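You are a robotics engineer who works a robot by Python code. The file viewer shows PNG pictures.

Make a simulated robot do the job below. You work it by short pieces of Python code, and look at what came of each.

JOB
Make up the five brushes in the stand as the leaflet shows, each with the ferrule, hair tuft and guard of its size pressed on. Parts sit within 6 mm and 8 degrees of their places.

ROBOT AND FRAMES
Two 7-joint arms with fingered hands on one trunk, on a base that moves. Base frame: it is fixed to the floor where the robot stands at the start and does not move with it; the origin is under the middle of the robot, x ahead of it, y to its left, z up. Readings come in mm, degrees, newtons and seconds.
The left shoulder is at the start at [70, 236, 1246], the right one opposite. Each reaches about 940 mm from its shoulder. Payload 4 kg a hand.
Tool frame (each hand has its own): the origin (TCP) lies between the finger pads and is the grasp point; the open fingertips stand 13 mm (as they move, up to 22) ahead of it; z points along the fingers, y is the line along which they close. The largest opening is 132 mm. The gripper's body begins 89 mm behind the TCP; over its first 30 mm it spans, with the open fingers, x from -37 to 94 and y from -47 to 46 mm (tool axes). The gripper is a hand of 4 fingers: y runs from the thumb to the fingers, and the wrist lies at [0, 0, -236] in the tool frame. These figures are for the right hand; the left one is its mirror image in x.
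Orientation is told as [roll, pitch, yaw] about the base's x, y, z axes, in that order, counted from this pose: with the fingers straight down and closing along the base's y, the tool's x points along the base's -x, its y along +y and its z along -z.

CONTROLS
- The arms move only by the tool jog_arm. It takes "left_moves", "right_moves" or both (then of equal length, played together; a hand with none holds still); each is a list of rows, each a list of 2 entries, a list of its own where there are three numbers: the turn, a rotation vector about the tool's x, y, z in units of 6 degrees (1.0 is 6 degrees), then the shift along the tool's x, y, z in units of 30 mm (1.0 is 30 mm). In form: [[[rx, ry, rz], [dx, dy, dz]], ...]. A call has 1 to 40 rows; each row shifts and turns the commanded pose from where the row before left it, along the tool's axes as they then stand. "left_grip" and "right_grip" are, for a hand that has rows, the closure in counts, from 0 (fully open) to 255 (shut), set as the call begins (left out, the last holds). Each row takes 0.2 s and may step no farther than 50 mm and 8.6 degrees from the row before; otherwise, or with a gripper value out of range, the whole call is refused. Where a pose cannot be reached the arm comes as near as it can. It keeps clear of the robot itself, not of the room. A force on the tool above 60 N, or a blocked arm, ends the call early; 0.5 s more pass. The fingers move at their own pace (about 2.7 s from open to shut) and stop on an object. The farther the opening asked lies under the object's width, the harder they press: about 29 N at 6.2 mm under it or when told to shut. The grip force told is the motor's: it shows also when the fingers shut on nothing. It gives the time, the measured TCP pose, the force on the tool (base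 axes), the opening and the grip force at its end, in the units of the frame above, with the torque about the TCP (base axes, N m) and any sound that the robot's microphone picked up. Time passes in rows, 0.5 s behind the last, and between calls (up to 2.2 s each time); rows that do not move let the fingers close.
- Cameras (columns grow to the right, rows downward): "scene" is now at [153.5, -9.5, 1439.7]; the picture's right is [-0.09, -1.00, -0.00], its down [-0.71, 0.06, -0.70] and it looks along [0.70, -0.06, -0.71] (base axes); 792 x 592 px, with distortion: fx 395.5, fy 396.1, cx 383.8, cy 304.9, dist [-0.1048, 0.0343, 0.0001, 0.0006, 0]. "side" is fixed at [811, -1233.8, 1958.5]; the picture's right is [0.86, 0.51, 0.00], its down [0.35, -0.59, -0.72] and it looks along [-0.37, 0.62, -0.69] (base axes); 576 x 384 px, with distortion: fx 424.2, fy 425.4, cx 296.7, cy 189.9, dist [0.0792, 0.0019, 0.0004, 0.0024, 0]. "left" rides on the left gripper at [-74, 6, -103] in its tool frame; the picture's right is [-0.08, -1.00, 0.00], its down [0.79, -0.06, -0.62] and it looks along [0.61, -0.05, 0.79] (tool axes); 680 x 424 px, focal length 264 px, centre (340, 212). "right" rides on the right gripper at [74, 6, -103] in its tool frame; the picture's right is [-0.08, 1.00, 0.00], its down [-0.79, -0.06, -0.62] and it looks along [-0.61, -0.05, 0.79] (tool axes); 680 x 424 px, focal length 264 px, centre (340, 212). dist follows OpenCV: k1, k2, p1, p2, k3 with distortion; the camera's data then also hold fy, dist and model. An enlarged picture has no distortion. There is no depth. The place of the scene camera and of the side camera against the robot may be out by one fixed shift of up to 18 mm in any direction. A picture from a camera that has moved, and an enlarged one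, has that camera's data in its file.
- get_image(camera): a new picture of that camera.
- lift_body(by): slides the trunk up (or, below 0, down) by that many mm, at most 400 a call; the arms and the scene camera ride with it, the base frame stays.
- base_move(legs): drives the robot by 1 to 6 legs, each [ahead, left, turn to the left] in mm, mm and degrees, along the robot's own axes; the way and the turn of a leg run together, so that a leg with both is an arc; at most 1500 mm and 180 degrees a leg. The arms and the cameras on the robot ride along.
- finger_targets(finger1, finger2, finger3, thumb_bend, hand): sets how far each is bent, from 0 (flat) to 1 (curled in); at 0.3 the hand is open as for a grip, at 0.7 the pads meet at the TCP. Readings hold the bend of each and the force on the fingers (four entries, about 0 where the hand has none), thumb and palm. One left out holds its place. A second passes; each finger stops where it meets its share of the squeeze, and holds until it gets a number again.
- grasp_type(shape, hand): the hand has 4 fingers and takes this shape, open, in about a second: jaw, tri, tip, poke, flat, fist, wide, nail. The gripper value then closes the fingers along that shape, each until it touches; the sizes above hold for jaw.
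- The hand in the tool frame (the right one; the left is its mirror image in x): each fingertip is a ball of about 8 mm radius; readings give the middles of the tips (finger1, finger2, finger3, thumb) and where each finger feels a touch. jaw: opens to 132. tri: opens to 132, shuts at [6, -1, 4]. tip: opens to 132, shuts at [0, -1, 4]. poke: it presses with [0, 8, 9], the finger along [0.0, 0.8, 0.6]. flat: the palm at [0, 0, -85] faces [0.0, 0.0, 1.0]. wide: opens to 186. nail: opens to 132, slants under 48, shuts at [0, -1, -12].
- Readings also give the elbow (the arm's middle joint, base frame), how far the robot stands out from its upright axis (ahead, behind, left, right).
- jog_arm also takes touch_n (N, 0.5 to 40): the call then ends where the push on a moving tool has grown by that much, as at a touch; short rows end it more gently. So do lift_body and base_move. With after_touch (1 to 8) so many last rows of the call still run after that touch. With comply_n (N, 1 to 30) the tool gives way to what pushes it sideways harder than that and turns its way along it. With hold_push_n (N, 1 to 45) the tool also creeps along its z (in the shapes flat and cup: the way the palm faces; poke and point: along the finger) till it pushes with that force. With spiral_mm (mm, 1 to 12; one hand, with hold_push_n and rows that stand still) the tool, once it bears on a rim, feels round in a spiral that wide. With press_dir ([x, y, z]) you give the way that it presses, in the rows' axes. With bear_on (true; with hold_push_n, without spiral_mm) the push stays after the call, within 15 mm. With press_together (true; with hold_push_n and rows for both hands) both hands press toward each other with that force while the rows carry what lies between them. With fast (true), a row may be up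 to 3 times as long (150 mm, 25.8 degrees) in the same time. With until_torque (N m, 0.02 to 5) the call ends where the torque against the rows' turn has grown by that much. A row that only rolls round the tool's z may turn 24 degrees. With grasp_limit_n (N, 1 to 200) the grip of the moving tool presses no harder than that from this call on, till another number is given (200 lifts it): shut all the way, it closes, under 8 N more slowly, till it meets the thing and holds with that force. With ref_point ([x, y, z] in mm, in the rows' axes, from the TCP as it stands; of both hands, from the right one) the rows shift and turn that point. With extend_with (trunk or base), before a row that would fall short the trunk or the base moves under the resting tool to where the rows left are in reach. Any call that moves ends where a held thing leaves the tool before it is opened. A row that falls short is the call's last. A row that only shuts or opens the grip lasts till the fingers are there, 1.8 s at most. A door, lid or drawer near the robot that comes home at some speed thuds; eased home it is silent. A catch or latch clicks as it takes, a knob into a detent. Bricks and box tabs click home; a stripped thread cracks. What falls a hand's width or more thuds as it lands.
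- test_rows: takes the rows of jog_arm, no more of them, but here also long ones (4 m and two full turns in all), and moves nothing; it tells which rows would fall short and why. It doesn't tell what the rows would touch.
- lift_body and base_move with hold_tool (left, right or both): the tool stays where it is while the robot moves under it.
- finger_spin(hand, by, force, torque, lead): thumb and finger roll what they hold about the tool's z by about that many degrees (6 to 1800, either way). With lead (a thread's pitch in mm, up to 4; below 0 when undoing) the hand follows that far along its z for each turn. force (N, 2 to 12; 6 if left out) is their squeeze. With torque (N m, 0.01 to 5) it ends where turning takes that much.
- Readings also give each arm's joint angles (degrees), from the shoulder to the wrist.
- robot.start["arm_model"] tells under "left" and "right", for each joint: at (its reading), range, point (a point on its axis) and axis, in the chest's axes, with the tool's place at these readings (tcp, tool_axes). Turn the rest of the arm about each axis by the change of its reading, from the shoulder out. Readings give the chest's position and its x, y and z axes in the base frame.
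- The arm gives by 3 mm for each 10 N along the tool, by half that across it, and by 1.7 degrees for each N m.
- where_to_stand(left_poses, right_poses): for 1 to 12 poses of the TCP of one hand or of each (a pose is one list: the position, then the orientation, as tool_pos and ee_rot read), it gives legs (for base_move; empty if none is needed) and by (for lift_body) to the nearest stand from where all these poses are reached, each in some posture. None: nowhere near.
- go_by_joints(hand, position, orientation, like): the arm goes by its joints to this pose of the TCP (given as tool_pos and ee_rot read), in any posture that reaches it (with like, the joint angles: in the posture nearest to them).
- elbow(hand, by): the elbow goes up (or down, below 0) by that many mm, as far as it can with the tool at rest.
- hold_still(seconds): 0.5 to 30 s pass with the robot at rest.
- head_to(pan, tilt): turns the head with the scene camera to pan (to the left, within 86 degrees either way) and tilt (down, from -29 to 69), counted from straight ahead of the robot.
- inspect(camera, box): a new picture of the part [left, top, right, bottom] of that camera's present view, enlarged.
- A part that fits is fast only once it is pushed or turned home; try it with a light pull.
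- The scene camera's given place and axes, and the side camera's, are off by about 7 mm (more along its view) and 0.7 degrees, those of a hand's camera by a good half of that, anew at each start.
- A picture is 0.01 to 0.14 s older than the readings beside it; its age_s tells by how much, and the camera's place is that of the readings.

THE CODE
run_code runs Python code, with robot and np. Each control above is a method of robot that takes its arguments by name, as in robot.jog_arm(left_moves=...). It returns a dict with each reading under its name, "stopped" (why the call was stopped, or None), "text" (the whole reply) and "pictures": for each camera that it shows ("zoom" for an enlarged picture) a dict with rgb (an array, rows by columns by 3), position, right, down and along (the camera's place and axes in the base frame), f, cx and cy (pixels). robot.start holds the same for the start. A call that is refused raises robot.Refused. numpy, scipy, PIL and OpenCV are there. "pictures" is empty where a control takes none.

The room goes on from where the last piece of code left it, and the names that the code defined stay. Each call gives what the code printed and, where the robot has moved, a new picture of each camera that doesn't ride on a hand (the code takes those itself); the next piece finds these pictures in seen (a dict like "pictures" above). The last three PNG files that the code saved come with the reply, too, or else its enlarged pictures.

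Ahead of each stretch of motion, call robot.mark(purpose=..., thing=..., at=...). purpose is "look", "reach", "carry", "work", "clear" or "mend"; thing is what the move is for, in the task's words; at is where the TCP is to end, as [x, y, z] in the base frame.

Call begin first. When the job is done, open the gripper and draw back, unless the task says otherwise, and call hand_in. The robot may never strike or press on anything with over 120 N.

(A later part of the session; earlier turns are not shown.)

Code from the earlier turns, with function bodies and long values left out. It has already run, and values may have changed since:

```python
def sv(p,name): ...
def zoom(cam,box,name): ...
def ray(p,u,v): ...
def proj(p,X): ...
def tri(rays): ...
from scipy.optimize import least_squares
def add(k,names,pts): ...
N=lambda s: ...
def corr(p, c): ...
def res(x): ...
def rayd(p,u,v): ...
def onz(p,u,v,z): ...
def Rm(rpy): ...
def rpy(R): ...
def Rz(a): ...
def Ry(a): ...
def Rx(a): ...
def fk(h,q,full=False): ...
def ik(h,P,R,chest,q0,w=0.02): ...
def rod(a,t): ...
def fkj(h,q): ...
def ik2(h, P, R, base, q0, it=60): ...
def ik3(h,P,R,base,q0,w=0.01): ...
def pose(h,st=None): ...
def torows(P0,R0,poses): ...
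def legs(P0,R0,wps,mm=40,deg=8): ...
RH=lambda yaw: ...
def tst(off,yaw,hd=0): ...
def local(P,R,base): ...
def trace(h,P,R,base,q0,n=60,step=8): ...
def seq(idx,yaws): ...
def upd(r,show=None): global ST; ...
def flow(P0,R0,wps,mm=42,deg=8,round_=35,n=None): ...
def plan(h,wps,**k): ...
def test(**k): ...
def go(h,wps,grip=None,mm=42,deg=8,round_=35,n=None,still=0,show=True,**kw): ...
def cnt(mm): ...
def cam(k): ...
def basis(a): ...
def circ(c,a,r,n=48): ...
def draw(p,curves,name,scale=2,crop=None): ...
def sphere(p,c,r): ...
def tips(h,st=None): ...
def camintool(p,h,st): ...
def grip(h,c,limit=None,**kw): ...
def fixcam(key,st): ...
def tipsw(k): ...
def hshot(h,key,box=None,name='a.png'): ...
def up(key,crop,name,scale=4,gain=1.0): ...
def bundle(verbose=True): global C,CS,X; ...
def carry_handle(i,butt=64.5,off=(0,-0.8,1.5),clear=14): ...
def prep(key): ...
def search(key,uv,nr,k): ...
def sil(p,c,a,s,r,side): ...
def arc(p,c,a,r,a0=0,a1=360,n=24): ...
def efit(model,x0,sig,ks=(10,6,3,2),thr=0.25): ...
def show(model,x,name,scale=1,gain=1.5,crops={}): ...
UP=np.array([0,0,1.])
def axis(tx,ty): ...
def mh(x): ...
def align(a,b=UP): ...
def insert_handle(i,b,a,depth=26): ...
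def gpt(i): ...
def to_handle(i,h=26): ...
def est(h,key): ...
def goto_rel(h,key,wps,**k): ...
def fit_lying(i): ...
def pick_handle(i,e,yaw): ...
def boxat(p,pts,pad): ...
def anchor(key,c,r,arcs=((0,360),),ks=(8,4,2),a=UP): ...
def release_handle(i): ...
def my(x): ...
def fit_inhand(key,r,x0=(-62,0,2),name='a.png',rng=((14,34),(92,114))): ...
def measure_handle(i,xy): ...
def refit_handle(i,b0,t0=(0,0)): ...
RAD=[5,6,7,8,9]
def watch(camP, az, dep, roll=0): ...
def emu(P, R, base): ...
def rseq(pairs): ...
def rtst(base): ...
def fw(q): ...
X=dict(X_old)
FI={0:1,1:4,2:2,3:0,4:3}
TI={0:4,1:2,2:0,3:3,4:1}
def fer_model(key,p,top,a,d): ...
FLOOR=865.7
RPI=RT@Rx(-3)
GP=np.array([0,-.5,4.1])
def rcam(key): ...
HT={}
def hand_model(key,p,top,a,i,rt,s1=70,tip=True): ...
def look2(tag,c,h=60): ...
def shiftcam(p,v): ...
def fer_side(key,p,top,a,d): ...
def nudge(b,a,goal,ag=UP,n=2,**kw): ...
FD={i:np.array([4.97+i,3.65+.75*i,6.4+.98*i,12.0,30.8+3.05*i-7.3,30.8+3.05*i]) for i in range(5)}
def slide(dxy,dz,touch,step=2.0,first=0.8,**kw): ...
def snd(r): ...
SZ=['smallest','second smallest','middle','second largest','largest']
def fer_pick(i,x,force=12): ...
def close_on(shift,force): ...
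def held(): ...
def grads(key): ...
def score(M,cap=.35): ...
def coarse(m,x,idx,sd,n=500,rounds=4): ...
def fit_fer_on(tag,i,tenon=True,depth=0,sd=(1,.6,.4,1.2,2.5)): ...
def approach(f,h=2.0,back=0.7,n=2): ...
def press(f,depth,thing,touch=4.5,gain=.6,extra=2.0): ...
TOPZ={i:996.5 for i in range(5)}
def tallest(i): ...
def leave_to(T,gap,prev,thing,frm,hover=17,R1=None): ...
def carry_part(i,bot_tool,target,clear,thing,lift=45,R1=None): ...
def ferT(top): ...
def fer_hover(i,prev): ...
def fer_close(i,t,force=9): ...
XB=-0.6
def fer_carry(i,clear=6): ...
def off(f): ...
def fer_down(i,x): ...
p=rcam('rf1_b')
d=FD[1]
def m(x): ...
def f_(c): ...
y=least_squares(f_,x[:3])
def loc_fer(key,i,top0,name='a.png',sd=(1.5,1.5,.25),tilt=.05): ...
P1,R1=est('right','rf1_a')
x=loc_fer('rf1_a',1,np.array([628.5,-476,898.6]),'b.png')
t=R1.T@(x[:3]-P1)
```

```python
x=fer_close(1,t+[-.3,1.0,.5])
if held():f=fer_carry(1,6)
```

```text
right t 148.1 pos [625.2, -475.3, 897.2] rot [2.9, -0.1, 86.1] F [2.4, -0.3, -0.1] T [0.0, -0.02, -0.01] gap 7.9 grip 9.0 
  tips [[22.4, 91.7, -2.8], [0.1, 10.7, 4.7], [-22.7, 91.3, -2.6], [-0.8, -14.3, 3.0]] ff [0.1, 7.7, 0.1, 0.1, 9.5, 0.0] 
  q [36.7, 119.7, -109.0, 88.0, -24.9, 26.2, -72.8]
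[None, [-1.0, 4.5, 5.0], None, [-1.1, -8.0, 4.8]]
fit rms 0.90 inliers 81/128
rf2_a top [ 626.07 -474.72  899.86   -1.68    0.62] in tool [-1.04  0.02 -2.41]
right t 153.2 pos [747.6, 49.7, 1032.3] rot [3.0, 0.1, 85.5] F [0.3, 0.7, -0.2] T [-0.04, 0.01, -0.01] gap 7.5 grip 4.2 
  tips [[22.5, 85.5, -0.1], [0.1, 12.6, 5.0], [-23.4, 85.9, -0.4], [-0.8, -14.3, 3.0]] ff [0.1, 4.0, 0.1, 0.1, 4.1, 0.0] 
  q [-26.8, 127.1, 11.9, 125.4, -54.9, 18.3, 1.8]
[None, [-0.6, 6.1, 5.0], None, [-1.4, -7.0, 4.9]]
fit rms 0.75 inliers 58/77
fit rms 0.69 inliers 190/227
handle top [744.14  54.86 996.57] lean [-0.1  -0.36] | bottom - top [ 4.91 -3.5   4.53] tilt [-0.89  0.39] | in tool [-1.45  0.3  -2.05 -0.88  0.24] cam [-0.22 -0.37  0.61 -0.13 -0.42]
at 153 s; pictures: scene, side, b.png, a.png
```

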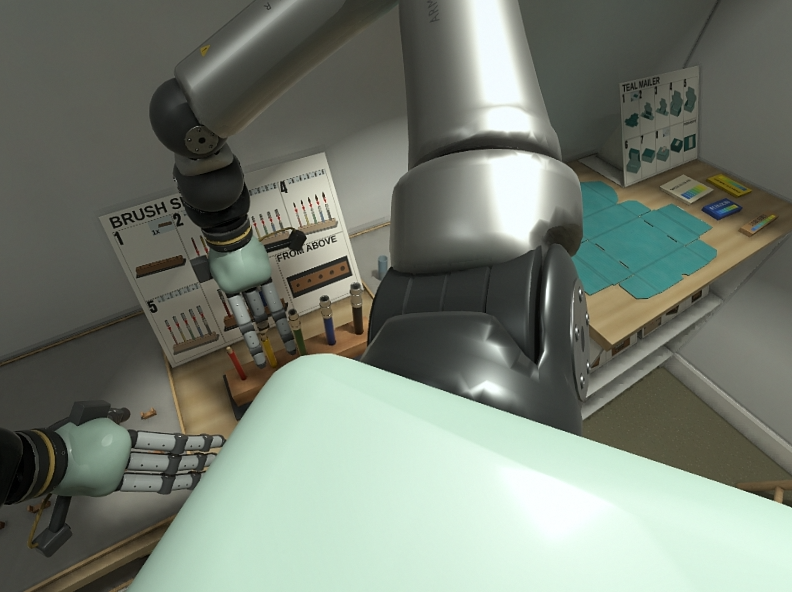

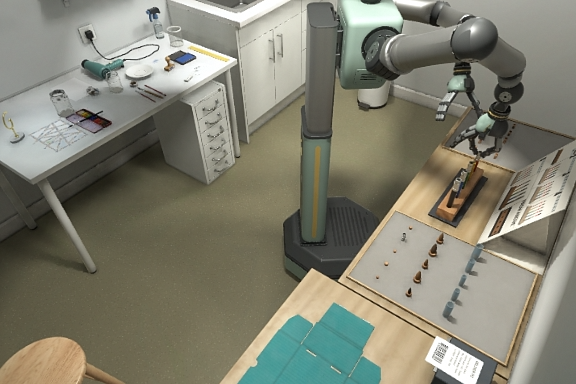

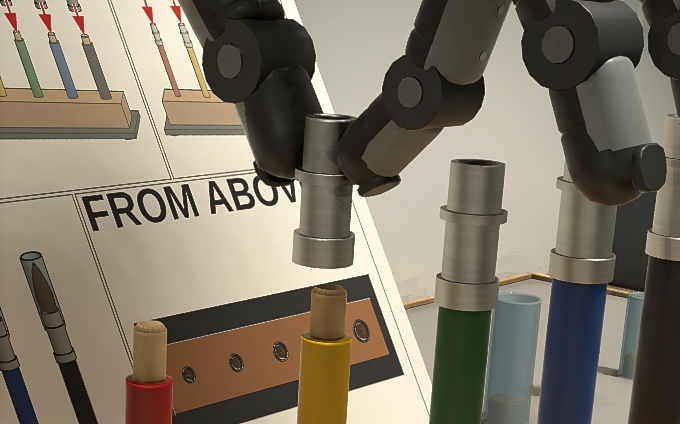

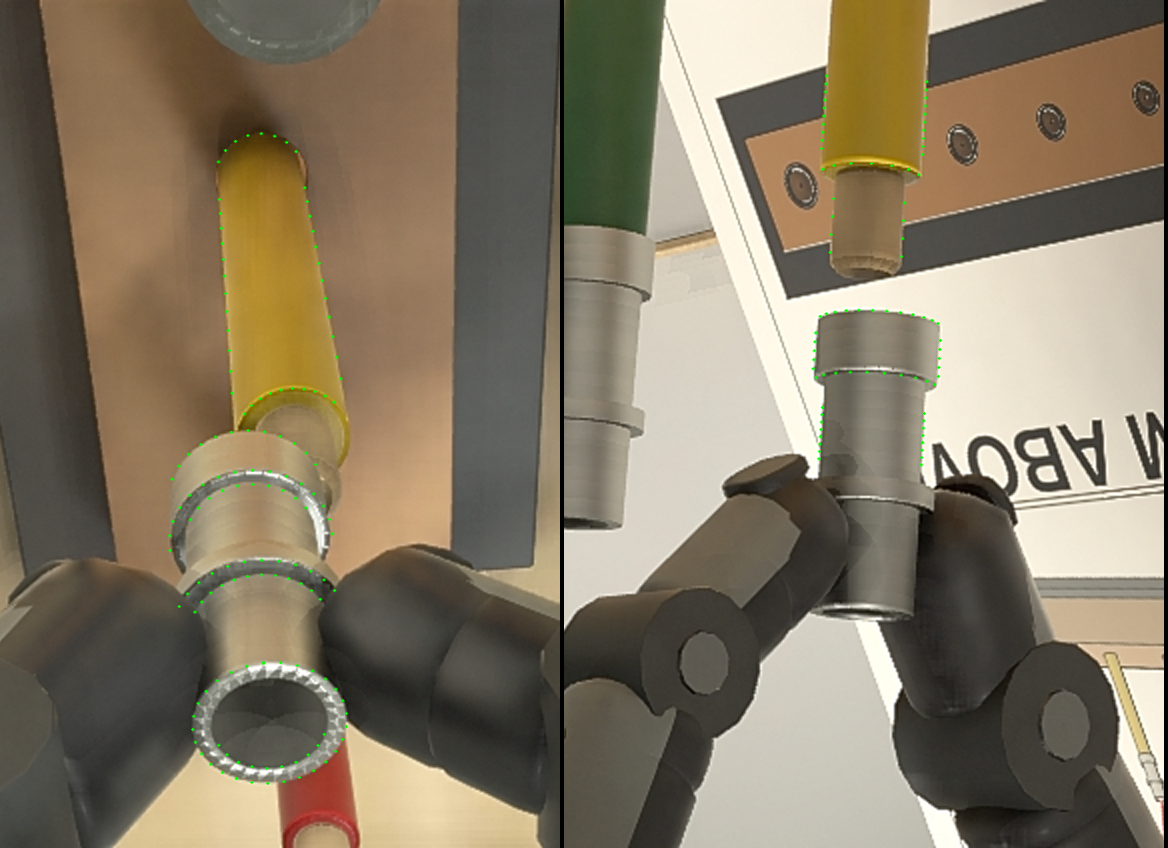

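```python
r=approach(f,1.8,.8)
look2('m1',HT[1]);f=fit_fer_on('m1',1,sd=(.5,.3,.3,.6,1))
if off(f)<1.0:
    r=press(f,12,'second smallest ferrule');look2('m2',HT[1])
```

```text
right t 154.0 pos [746.2, 54.8, 1029.5] rot [3.9, -0.3, 85.5] F [0.1, -0.5, -0.2] T [0.01, -0.03, 0.01] gap 7.5 grip 4.0 
  tips [[22.5, 85.5, -0.1], [0.1, 12.6, 5.0], [-23.4, 85.9, -0.4], [-0.8, -14.3, 3.0]] ff [0.0, 3.9, 0.0, 0.1, 4.1, 0.1] 
  q [-27.5, 126.9, 12.1, 125.3, -54.5, 18.7, 1.9]
fit rms 0.85 inliers 53/77
fit rms 0.65 inliers 195/227
handle top [744.18  54.83 996.56] lean [-0.08 -0.38] | bottom - top [ 1.7  -0.51  1.19] tilt [-0.04 -0.05] | in tool [-1.43  0.3  -2.08 -0.92  0.24] cam [-0.12 -1.62 -0.07 -0.09 -0.41]
at 154 s; pictures: scene, side, b.png, a.png
```

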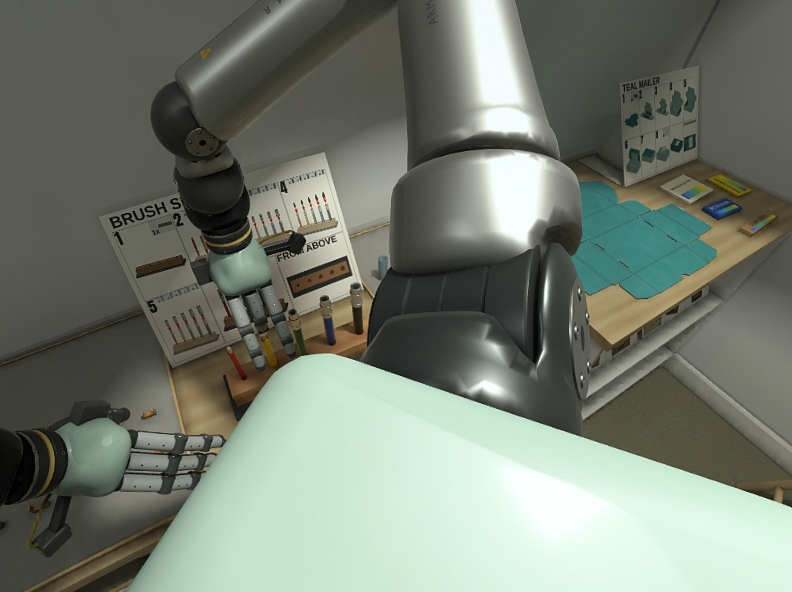

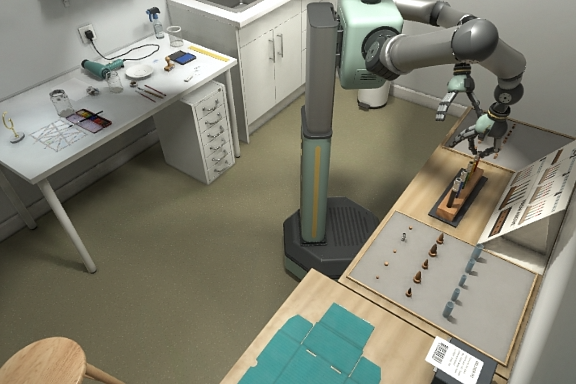

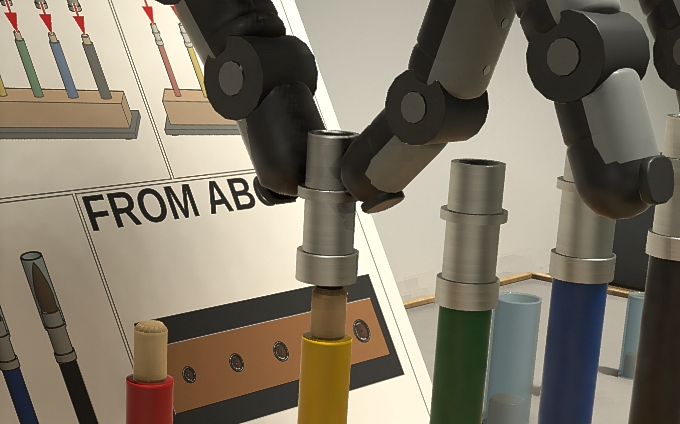

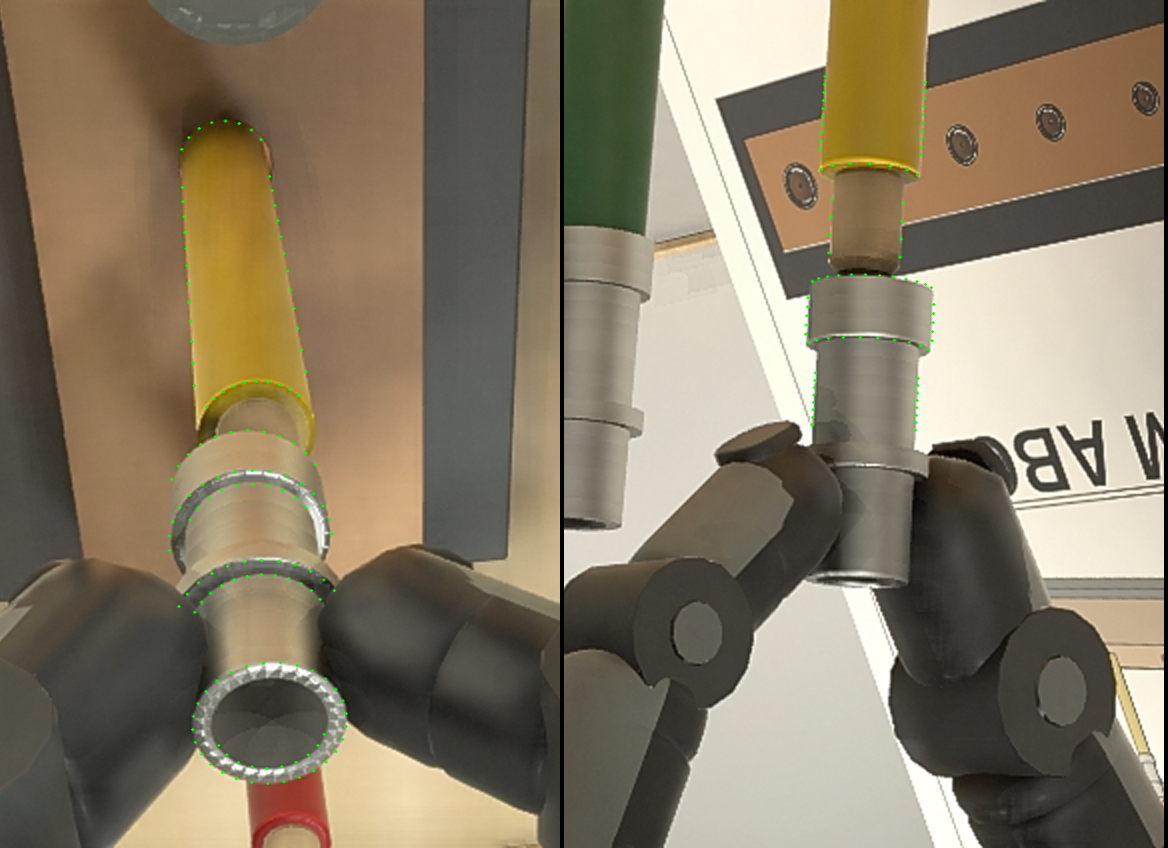

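```python
r=approach(f,0.9,.2,n=1)
look2('m1',HT[1]);f=fit_fer_on('m1',1,sd=(.5,.3,.3,.6,1))
if off(f)<1.1:
    r=press(f,12,'second smallest ferrule');look2('m2',HT[1])
```

```text
right t 154.4 pos [744.8, 54.6, 1028.6] rot [3.9, -0.3, 85.5] F [0.3, 0.1, 0.0] T [-0.01, -0.01, 0.02] gap 7.5 grip 4.5 
  tips [[22.5, 85.5, -0.1], [0.1, 12.6, 5.0], [-23.4, 85.9, -0.4], [-0.8, -14.3, 3.0]] ff [0.0, 3.9, 0.0, 0.0, 4.0, 0.1] 
  q [-27.5, 126.9, 12.2, 125.6, -54.4, 18.6, 2.2]
fit rms 0.77 inliers 59/77
fit rms 0.64 inliers 196/227
handle top [744.23  54.73 996.53] lean [-0.05 -0.43] | bottom - top [-0.19  0.05  1.2 ] tilt [-0.03 -0.11] | in tool [-1.47  0.29 -2.03 -0.89  0.26] cam [-0.79 -1.85  1.01 -0.1  -0.36]
right t 156.7 pos [743.6, 54.4, 1016.6] rot [3.8, -0.4, 85.6] F [-0.7, -1.1, 3.0] T [0.0, -0.01, -0.02] gap 7.8 grip 7.1 
  tips [[22.5, 85.5, -0.1], [0.1, 12.6, 5.0], [-23.4, 85.9, -0.4], [-0.4, -13.0, 3.5]] ff [0.1, 4.9, 0.0, 0.1, 5.0, 0.0] 
  q [-30.0, 126.8, 12.3, 125.2, -53.1, 16.8, 2.2]
went [ -1.2  -0.2 -12. ] [None, [-0.4, 5.8, 6.1], None, [-0.5, -7.0, 4.6]] []
at 157 s; pictures: scene, side, a.png, b.png
```

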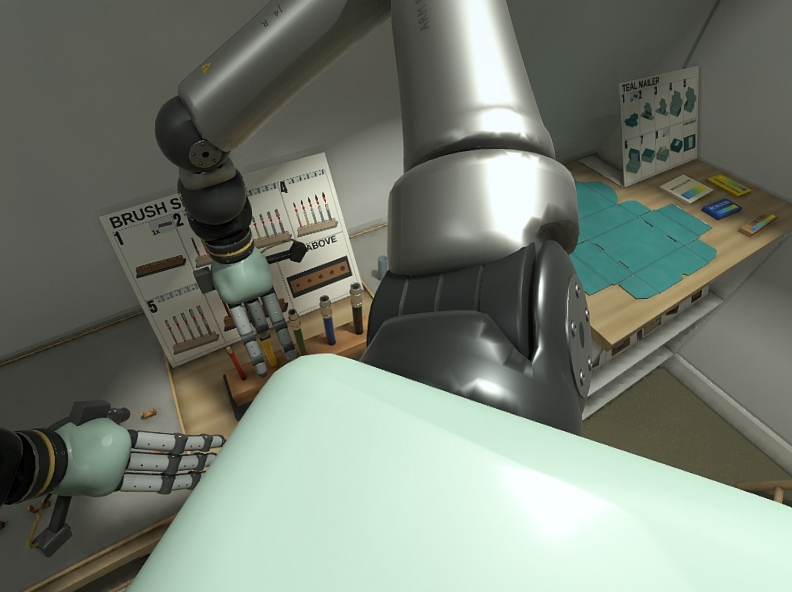

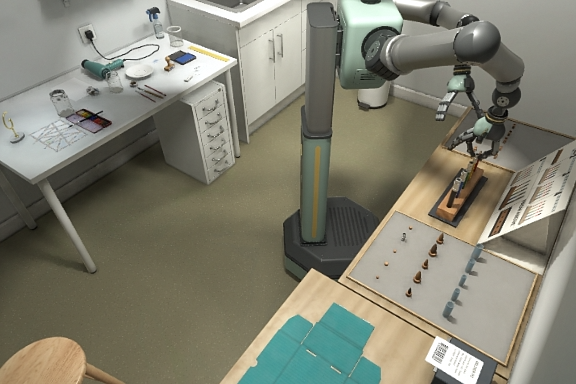

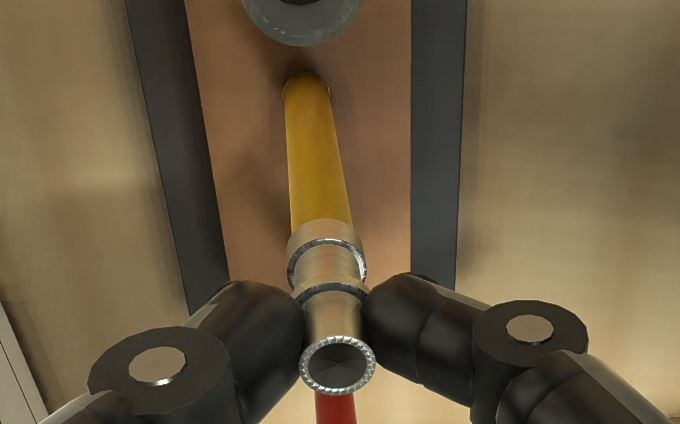

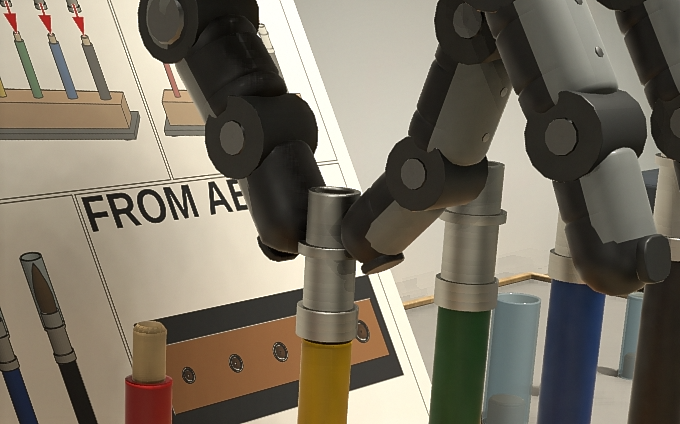

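```python
def more(dz=2.0,touch=5):
    R=pose('right')[1]
    r=upd(robot.jog_arm(right_moves=[[[0,0,0],(R.T@[0,0,-dz/2/30]).tolist()]]*2,touch_n=touch),['right']);print(snd(r),r.get('right_touch'));return r
r=more(2.0)
```

```text
right t 157.4 pos [743.6, 54.5, 1016.0] rot [3.7, -0.4, 85.7] F [0.0, -1.0, 4.2] T [-0.01, -0.07, -0.03] gap 7.7 grip 8.8 
  tips [[22.8, 78.3, 3.8], [1.0, 10.8, 4.4], [-22.4, 78.0, 4.3], [-0.6, -11.5, 2.0]] ff [0.1, 8.1, 0.0, 0.1, 9.7, 0.0] 
  q [-30.1, 126.7, 12.2, 125.2, -53.0, 16.5, 2.1]
['heard: snap'] [None, [-1.9, 5.9, 4.7], None, [-2.1, -7.0, 5.7]]
at 157 s; pictures: scene, side
```

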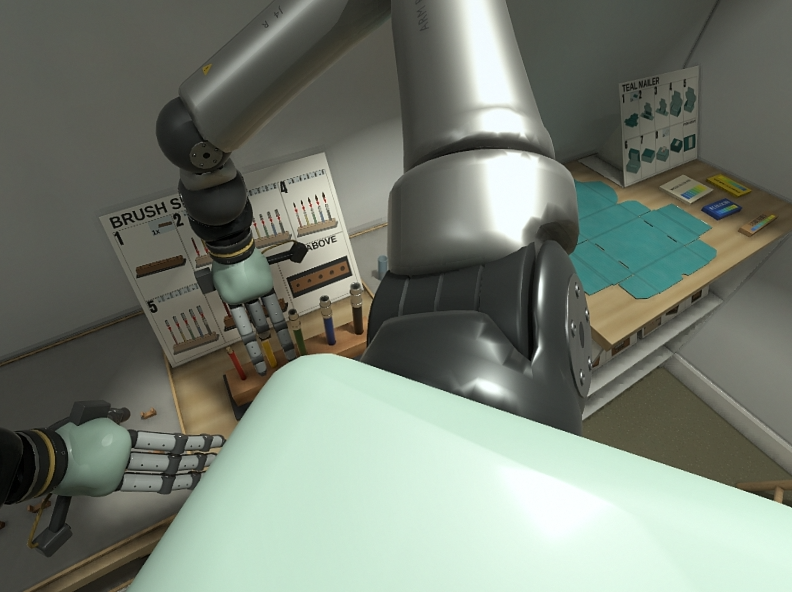

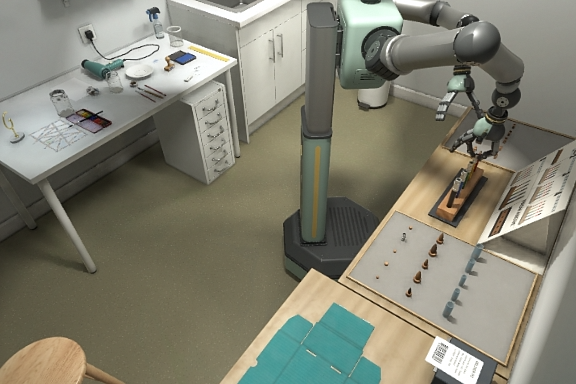

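```python
TOPZ[1]=984.5+FD[1][5]
def fer_hover(i,prev):
    r=leave_to(ferT(X['F%d'%FI[i]]),2*RAD[i]+20,SZ[prev]+' ferrule',SZ[i]+' ferrule',prev,hover=14)
    hshot('right','rf0_a',[255,105,425,250]);return loc_fer('rf0_a',i,X['F%d'%FI[i]]+[0,.5,-.3],'b.png',sd=(1.5,1.5,.3))
def fer_down(i,x):
    P,R=est('right','rf0_a');T=ferT(x[:3])-[0,0,.4];e=R.T@(T-P)
    for k,db in((0,.4),(1,.8)):e[k]=np.sign(e[k])*max(0,abs(e[k])-db)
    goto_rel('right','rf0_a',[(P+R@e,R)],mm=8)
    hshot('right','rf1_a',[255,120,425,250]);P1,R1=est('right','rf1_a')
    x=loc_fer('rf1_a',i,X['F%d'%FI[i]]+[0,.5,-.3],'b.png',sd=(1.2,1.2,.3));return R1.T@(x[:3]-P1)
x=fer_hover(0,1);t=fer_down(0,x)
```

```text
right t 163.4 pos [643.8, -298.6, 907.1] rot [3.4, 0.4, 86.1] F [0.6, -0.5, -0.6] T [0.0, -0.02, 0.01] gap 30.3 grip 0.2 
  tips [[22.9, 102.5, -12.7], [-0.4, 21.9, 4.4], [-23.5, 97.5, -8.3], [-0.1, -24.0, 3.8]] ff [0.0, 0.0, 0.1, 0.1, 0.0, 0.0] 
  q [29.7, 123.3, -88.4, 117.2, -34.1, 7.2, -54.6]
fit rms 0.78 inliers 90/128
rf0_a top [ 640.8  -296.09  896.08   -0.06    0.04] in tool [-2.25  2.79 10.29]
right t 164.4 pos [640.5, -297.7, 896.1] rot [3.4, 0.4, 86.1] F [-1.0, 0.8, -0.6] T [0.02, 0.02, -0.01] gap 30.3 grip 0.1 
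  tips [[22.9, 102.5, -12.7], [-0.4, 21.9, 4.4], [-23.1, 96.7, -8.4], [-0.1, -24.0, 3.8]] ff [0.0, 0.0, 0.0, 0.0, 0.0, 0.0] 
  q [29.7, 121.9, -89.9, 116.9, -32.7, 5.9, -54.6]
fit rms 0.89 inliers 83/128
rf1_a top [ 641.36 -296.08  897.1     0.02    0.05] in tool [-1.13 -0.54 -1.27]
at 164 s; pictures: scene, side, a.png, b.png
```

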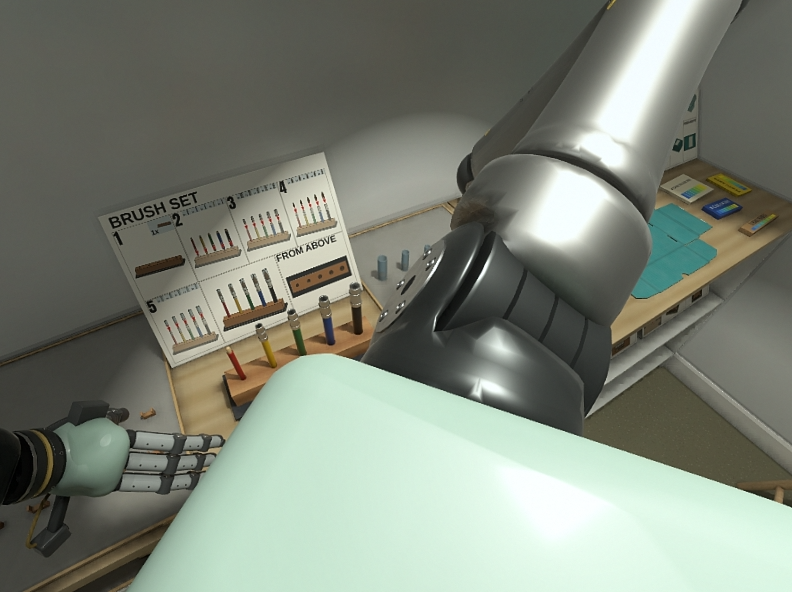

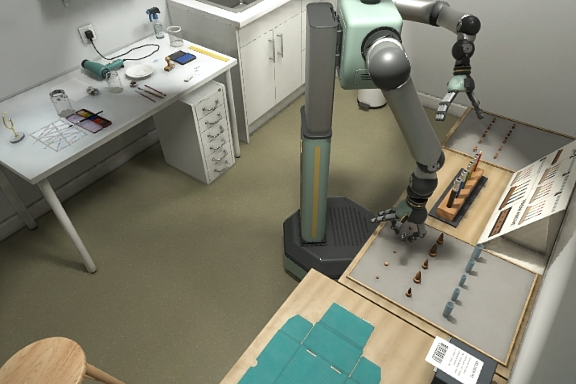

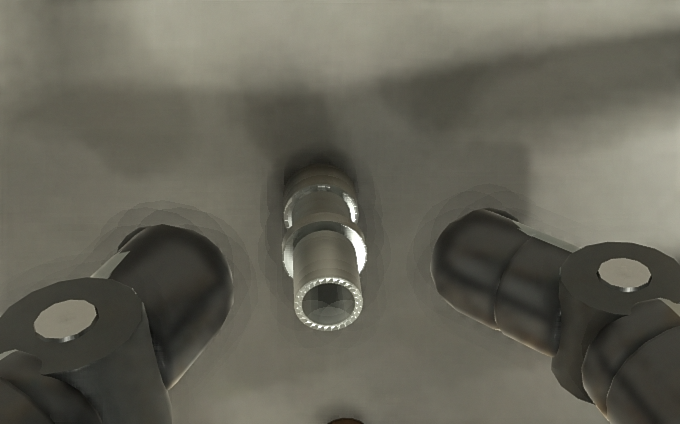

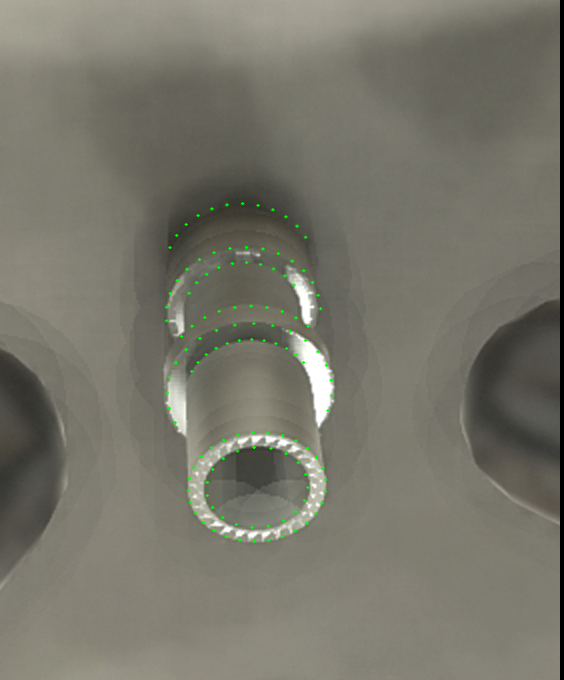

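```python
x=fer_close(0,t,8)
if held():f=fer_carry(0,6)
```

```text
right t 166.3 pos [640.7, -297.9, 896.3] rot [3.4, 0.4, 86.1] F [1.2, 0.3, 0.3] T [0.0, -0.01, -0.02] gap 8.1 grip 3.4 
  tips [[23.4, 95.2, -4.6], [0.1, 11.3, 3.8], [-23.2, 90.9, -2.2], [-0.2, -11.5, 2.8]] ff [0.0, 5.6, 0.0, 0.1, 5.7, 0.1] 
  q [29.7, 121.9, -89.9, 116.9, -32.7, 5.9, -54.6]
[None, [-1.6, 4.3, 4.4], None, [-2.0, -4.6, 3.9]]
fit rms 0.86 inliers 81/128
rf2_a top [ 639.86 -294.01  897.96   -1.83    3.83] in tool [-3.19  1.32 -1.8 ]
right t 170.4 pos [747.6, 109.6, 1031.2] rot [2.8, -0.2, 85.9] F [-0.3, 0.4, 0.3] T [-0.03, -0.02, -0.01] gap 7.2 grip 3.4 
  tips [[22.8, 88.3, -0.6], [-0.1, 11.2, 4.8], [-21.6, 88.2, -0.3], [-0.5, -12.3, 2.9]] ff [0.0, 2.7, 0.0, 0.0, 2.7, 0.1] 
  q [-36.2, 133.8, 21.9, 123.0, -52.0, 19.2, 9.3]
[None, [-1.4, 4.9, 4.2], None, [-3.2, -4.9, 3.8]]
fit rms 0.67 inliers 68/77
fit rms 0.63 inliers 169/227
handle top [749.5  112.47 996.72] lean [-0.31  0.85] | bottom - top [-2.05 -3.72 13.18] tilt [-1.25  1.52] | in tool [-3.34  1.22 -1.55 -0.97  1.67] cam [ 0.2  -3.45  7.25  0.69 -0.56]
at 170 s; pictures: scene, side, b.png, a.png
```

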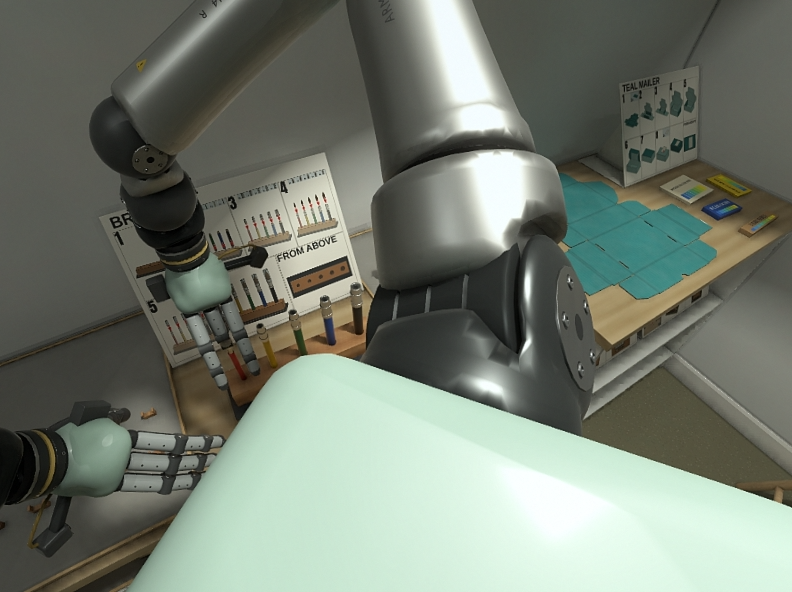

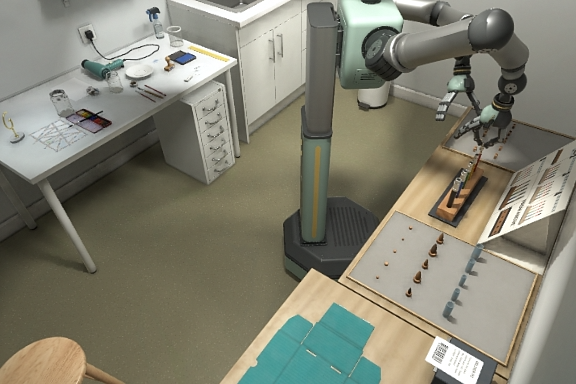

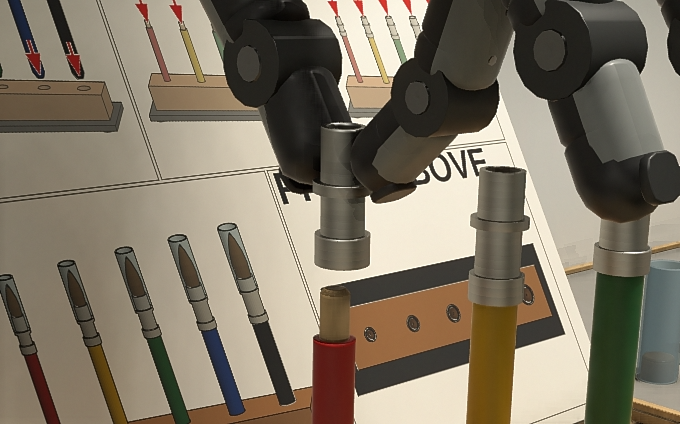

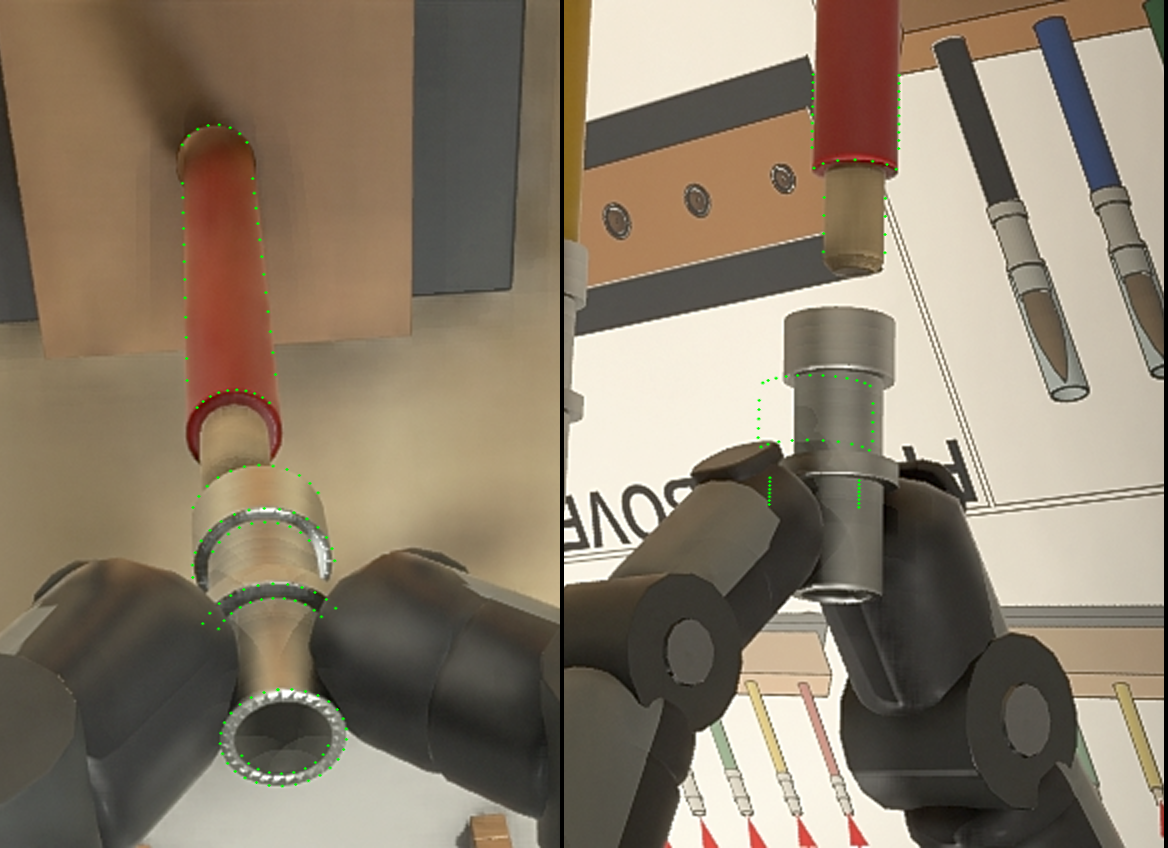

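```python
def efit(model,x0,sig,ks=(10,6,3,2),thr=0.25,xp=None):
    x=np.array(x0,float);xp=x.copy() if xp is None else np.array(xp,float);sig=np.array(sig,float)
    for k in ks:
        T=[];c_=max(.7,k/4)
        for key,p,c in model(x):
            uv=proj(p,c);tg=np.gradient(uv,axis=0);tg/=np.linalg.norm(tg,axis=1)[:,None]+1e-9;nr=np.stack([tg[:,1],-tg[:,0]],1)
            t,w=search(key,uv,nr,k);T.append((uv+nr*t[:,None],nr,np.where(w>thr,np.minimum(1,w/(3*thr)),0)))
        def ed(x):return np.concatenate([((proj(p,c)-q)*nr).sum(1)*w for (key,p,c),(q,nr,w) in zip(model(x),T)])
        def f(x):
            e=ed(x);return np.concatenate([np.sign(e)*c_*np.sqrt(np.log1p((e/c_)**2)),(x-xp)/sig*2.0])
        x=least_squares(f,x,max_nfev=12).x
    e=ed(x);w=np.concatenate([t[2] for t in T])
    print('fit rms %.2f inliers %d/%d'%(np.sqrt(np.mean(np.minimum(e[w>0]**2,4))),(np.abs(e[w>0])<1).sum(),len(e)))
    return x
RAD=[4.92,5.94,6.95,7.95,8.95];RTN=[.7*r_ for r_ in RAD]
HT[0]=np.array([749.9,111.2,996.6])
f=fit_fer_on('m0',0,sd=(.5,.3,.3,.6,1))
```

```text
fit rms 0.71 inliers 66/77
fit rms 0.63 inliers 189/227
handle top [749.51 111.19 996.66] lean [-0.31  0.15] | bottom - top [-1.77 -0.08  6.23] tilt [-1.15  1.75] | in tool [-3.63  1.19 -1.18 -0.87  1.9 ] cam [ 0.52 -1.27  0.6  -0.06 -0.17]
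at 170 s; pictures: a.png
```

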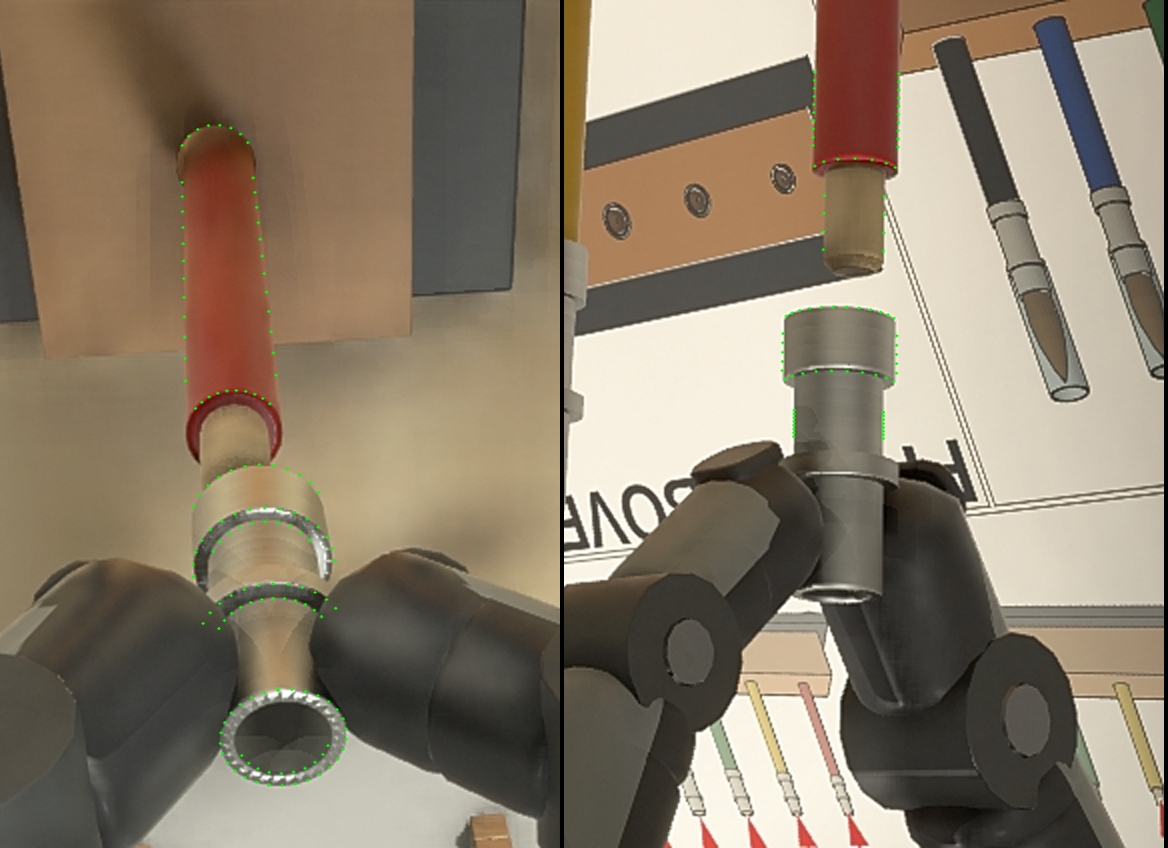

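```python
r=approach(f,1.8,.3)
look2('m1',HT[0]);f=fit_fer_on('m1',0,sd=(.5,.3,.3,.6,1))
if off(f)<0.9:
    r=press(f,12,'smallest ferrule',touch=5.5,extra=3.5);look2('m2',HT[0])
```

```text
right t 171.3 pos [749.3, 109.0, 1027.9] rot [3.9, -1.8, 86.0] F [0.1, 0.6, 0.8] T [0.0, -0.02, -0.03] gap 7.2 grip 3.7 
  tips [[23.8, 88.0, -1.4], [-0.1, 11.2, 4.8], [-23.2, 89.5, -2.2], [-0.5, -12.3, 2.9]] ff [0.0, 2.8, 0.0, 0.1, 2.7, 0.0] 
  q [-36.2, 132.0, 21.0, 122.0, -51.0, 19.8, 7.2]
fit rms 0.83 inliers 57/77
fit rms 0.70 inliers 176/227
handle top [749.32 111.39 996.68] lean [-0.41  0.26] | bottom - top [0.05 0.24 2.42] tilt [-0.01  0.18] | in tool [-3.66  1.18 -1.19 -0.83  2.01] cam [ 0.05 -0.92  0.58 -0.02 -0.25]
right t 173.8 pos [748.8, 108.0, 1011.2] rot [3.9, -1.9, 86.0] F [-0.3, -0.8, 5.4] T [-0.03, 0.01, 0.01] gap 7.2 grip 8.0 
  tips [[23.0, 83.1, 0.6], [0.2, 9.9, 4.8], [-23.0, 82.5, 0.9], [-0.4, -10.0, 2.9]] ff [0.1, 5.7, 0.0, 0.0, 5.8, 0.0] 
  q [-38.7, 131.9, 20.7, 121.8, -49.5, 17.6, 7.1]
went [ -0.5  -1.  -16.7] [None, [-1.9, 5.9, 6.3], None, [-1.8, -5.0, 5.7]] ['heard: snap']
at 174 s; pictures: scene, side, a.png, b.png
```

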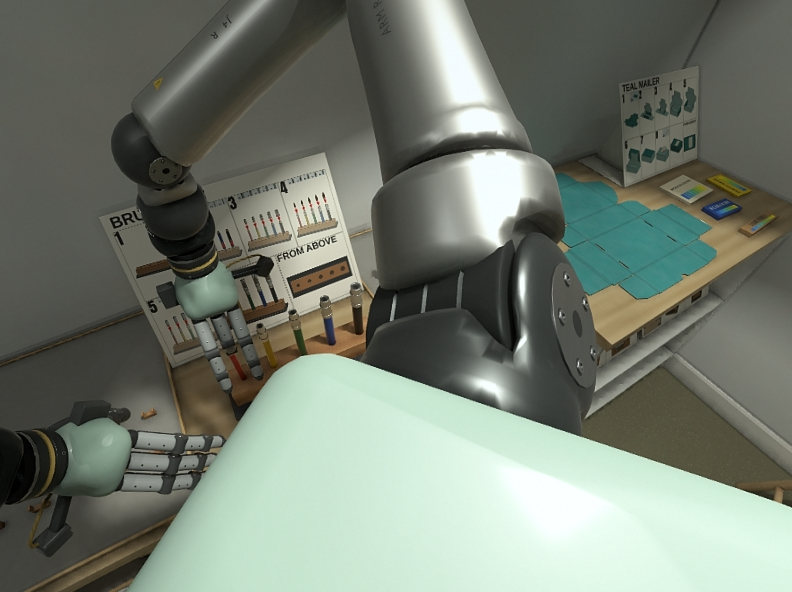

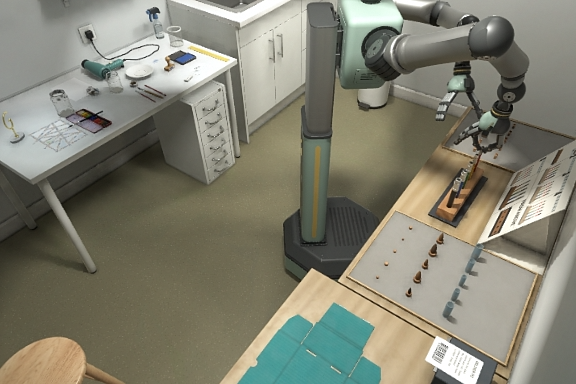

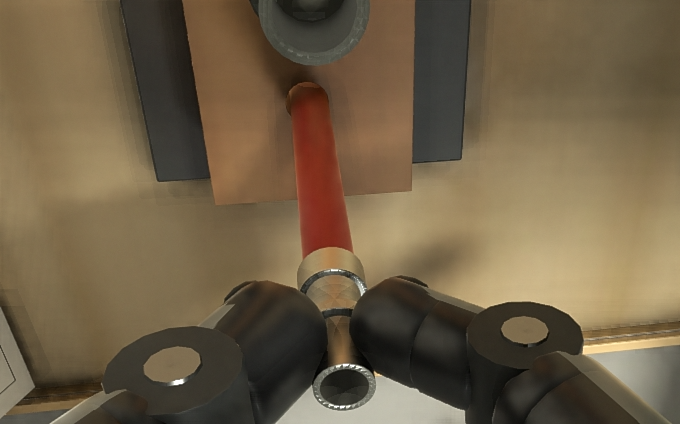

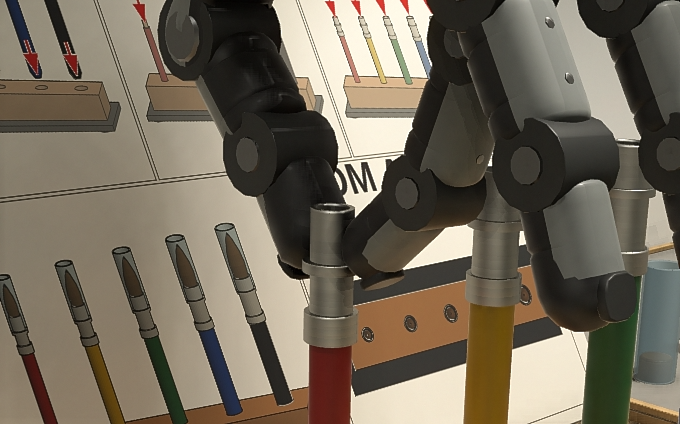

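```python
def silp(p,c,a,s,r,side):
    # silhouette of a profile with slope
    dr=np.gradient(r,s);pts=c+np.outer(s,a);d=p['position']-pts;h=d@a;d=d-np.outer(h,a);D=np.linalg.norm(d,axis=1);u=d/D[:,None];v=np.cross(a,u)
    ct=np.clip((r+dr*h)/D,-1,1)
    return pts+r[:,None]*(u*ct[:,None]+side*v*np.sqrt(1-ct**2)[:,None])
from scipy.interpolate import PchipInterpolator
res_={}
for i,keys in ((4,['l8_c','s2_parts','r2_parts']),(3,['l8_c','s2_parts','r2_parts']),(0,['l8_c','s2_parts','r2_parts'])):
    tip=X['T%d'%TI[i]];Lh=tip[2]-876.5;cs_={k:cam(k) for k in keys};kn=np.array([0,.15,.3,.5,.7,.85,1])*Lh
    def m(x):
        pr=PchipInterpolator(kn,np.concatenate([[0],x[:6]]));s=np.linspace(.06,.93,16)*Lh;M=[]
        for j,k in enumerate(keys):
            q=shiftcam(cs_[k],cs_[k]['right']*x[8+2*j]+cs_[k]['down']*x[9+2*j])
            M+=[(k,q,silp(q,tip,-UP,s,pr(s),sd)) for sd in(1,-1)]+[(k,q,arc(q,np.array([tip[0],tip[1],x[6]]),UP,x[7],-110,110,16)),(k,q,arc(q,np.array([tip[0],tip[1],FLOOR]),UP,x[7],-70,70,10))]
        return M
    rm=4.6+i*.95
    x=efit(m,[.42*rm,.7*rm,.93*rm,rm,.93*rm,.8*rm,875.5,rm+3.3]+[0]*6,[2]*6+[3,2]+[.5]*6,ks=(6,4,3,2));print(i,Lh,x[:8]);res_[i]=x
    if i==4:show(m,x,'a.png',3,1.5,{'l8_c':[220,145,310,250],'s2_parts':[135,165,230,290],'r2_parts':[450,210,540,330]})
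    if i==0:show(m,x,'b.png',4,1.5,{'l8_c':[370,100,430,170],'s2_parts':[505,190,590,280],'r2_parts':[80,220,175,305]})
```

```text
fit rms 0.25 inliers 172/174
4 42.28443508841849 [  3.3    5.22   7.3    8.15   8.02   7.23 876.12  11.93]
fit rms 0.41 inliers 165/174
3 38.40215571258523 [  2.97   4.66   6.51   7.26   7.15   6.5  876.23  10.96]
fit rms 0.45 inliers 166/174
0 25.813552043969025 [  1.88   2.87   3.99   4.47   4.45   3.99 876.11   8.04]
at 174 s; pictures: a.png, b.png
```

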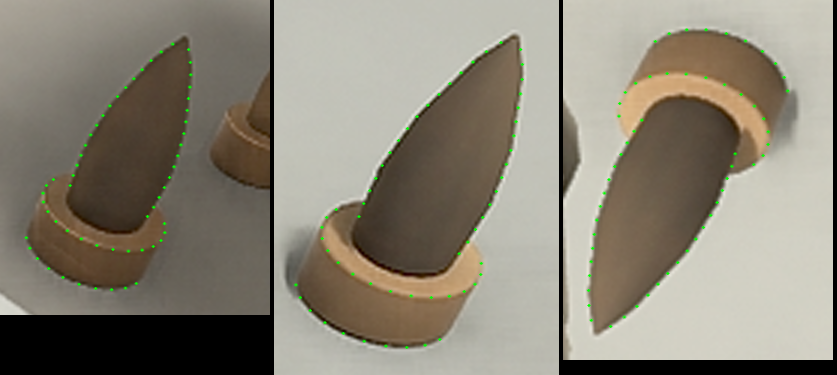

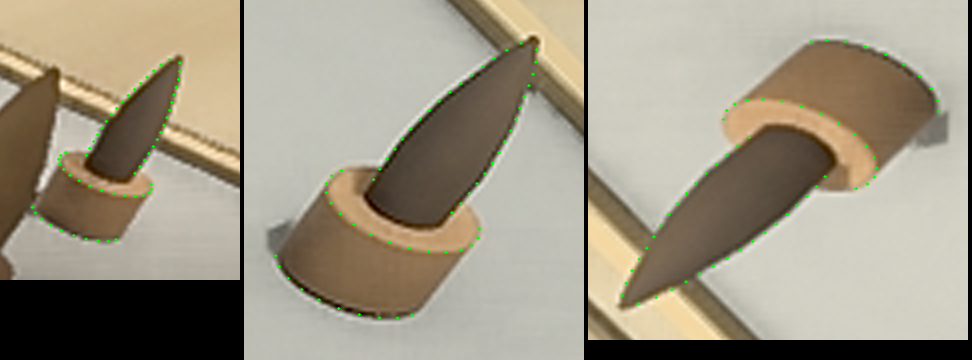

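```python
TOPZ[0]=984.5+FD[0][5]
PR=PchipInterpolator([0,.15,.3,.5,.7,.85,1],[0,.41,.64,.895,1,.985,.89])
LH=[26.2,30.5,34.6,38.7,42.6];RM=[4.47+.92*i for i in range(5)];HOLD=876.1
GH=[9.2,9.6,10.4,11.4,12.6]
def tuftT(base,i):return np.array(base)+[0,0,GH[i]]-RPI@(GP+[XB,0,0])
def tuft_sil(key,p,base,a,i,f0=.05,f1=.95,n=18):
    fr=np.linspace(f0,f1,n);return [(key,p,silp(p,base+LH[i]*a,-a,fr*LH[i],PR(fr)*RM[i],sd)) for sd in(1,-1)]
def loc_tuft(key,i,b0,name='b.png',sd=(1.5,1.5,.3),tilt=.3,holder=True,fr=(.12,.8)):
    p=rcam(key)
    def m(x):
        b=x[:3];a=axis(*x[3:5])
        M=tuft_sil(key,p,b,a,i,*fr)+[(key,p,arc(p,b,a,.89*RM[i],-70,70,12))]
        if holder:M+=[(key,p,arc(p,b,UP,8+i,-110,110,20)),(key,p,arc(p,b-[0,0,10.4],UP,8+i,-65,65,12))]
        return M
    x=coarse(m,[*b0,0,0],[0,1,2,3,4],[*sd,tilt,tilt])
    x=efit(m,x,[1,1,.3,max(tilt,.3),max(tilt,.3)],ks=(4,3,2));show(m,x,name,2,1.6,{key:[200,40,480,424]})
    P,R=est('right',key);print(key,'base',x,'pinch point in tool',R.T@(x[:3]+GH[i]*axis(*x[3:5])-P));return x
def tb(i):return np.array([*X['T%d'%TI[i]][:2],HOLD])
def tuft_hover(i,prev,frm):
    r=leave_to(tuftT(tb(i),i),2*RM[i]+21,prev,SZ[i]+' hair tuft',frm,hover=16)
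    hshot('right','rt0_a',[255,125,425,270]);return loc_tuft('rt0_a',i,tb(i)+[0,.5,-.3])
x=tuft_hover(4,'smallest ferrule',0)
```

```text
right t 181.0 pos [741.1, -302.1, 906.8] rot [3.3, -0.4, 86.1] F [0.0, -0.6, 0.3] T [0.01, 0.02, -0.01] gap 36.2 grip 0.1 
  tips [[23.4, 102.1, -11.4], [0.2, 26.0, 4.8], [-23.1, 99.8, -10.0], [-0.2, -28.5, 3.4]] ff [0.0, 0.1, 0.0, 0.1, 0.1, 0.0] 
  q [20.0, 114.4, -71.9, 101.4, -39.9, 16.1, -53.9]
fit rms 0.81 inliers 61/80
rt0_a base [ 741.04 -301.92  875.48   -0.4    -0.58] pinch point in tool [ 0.31 -0.29 18.04]
at 181 s; pictures: scene, side, a.png, b.png
```

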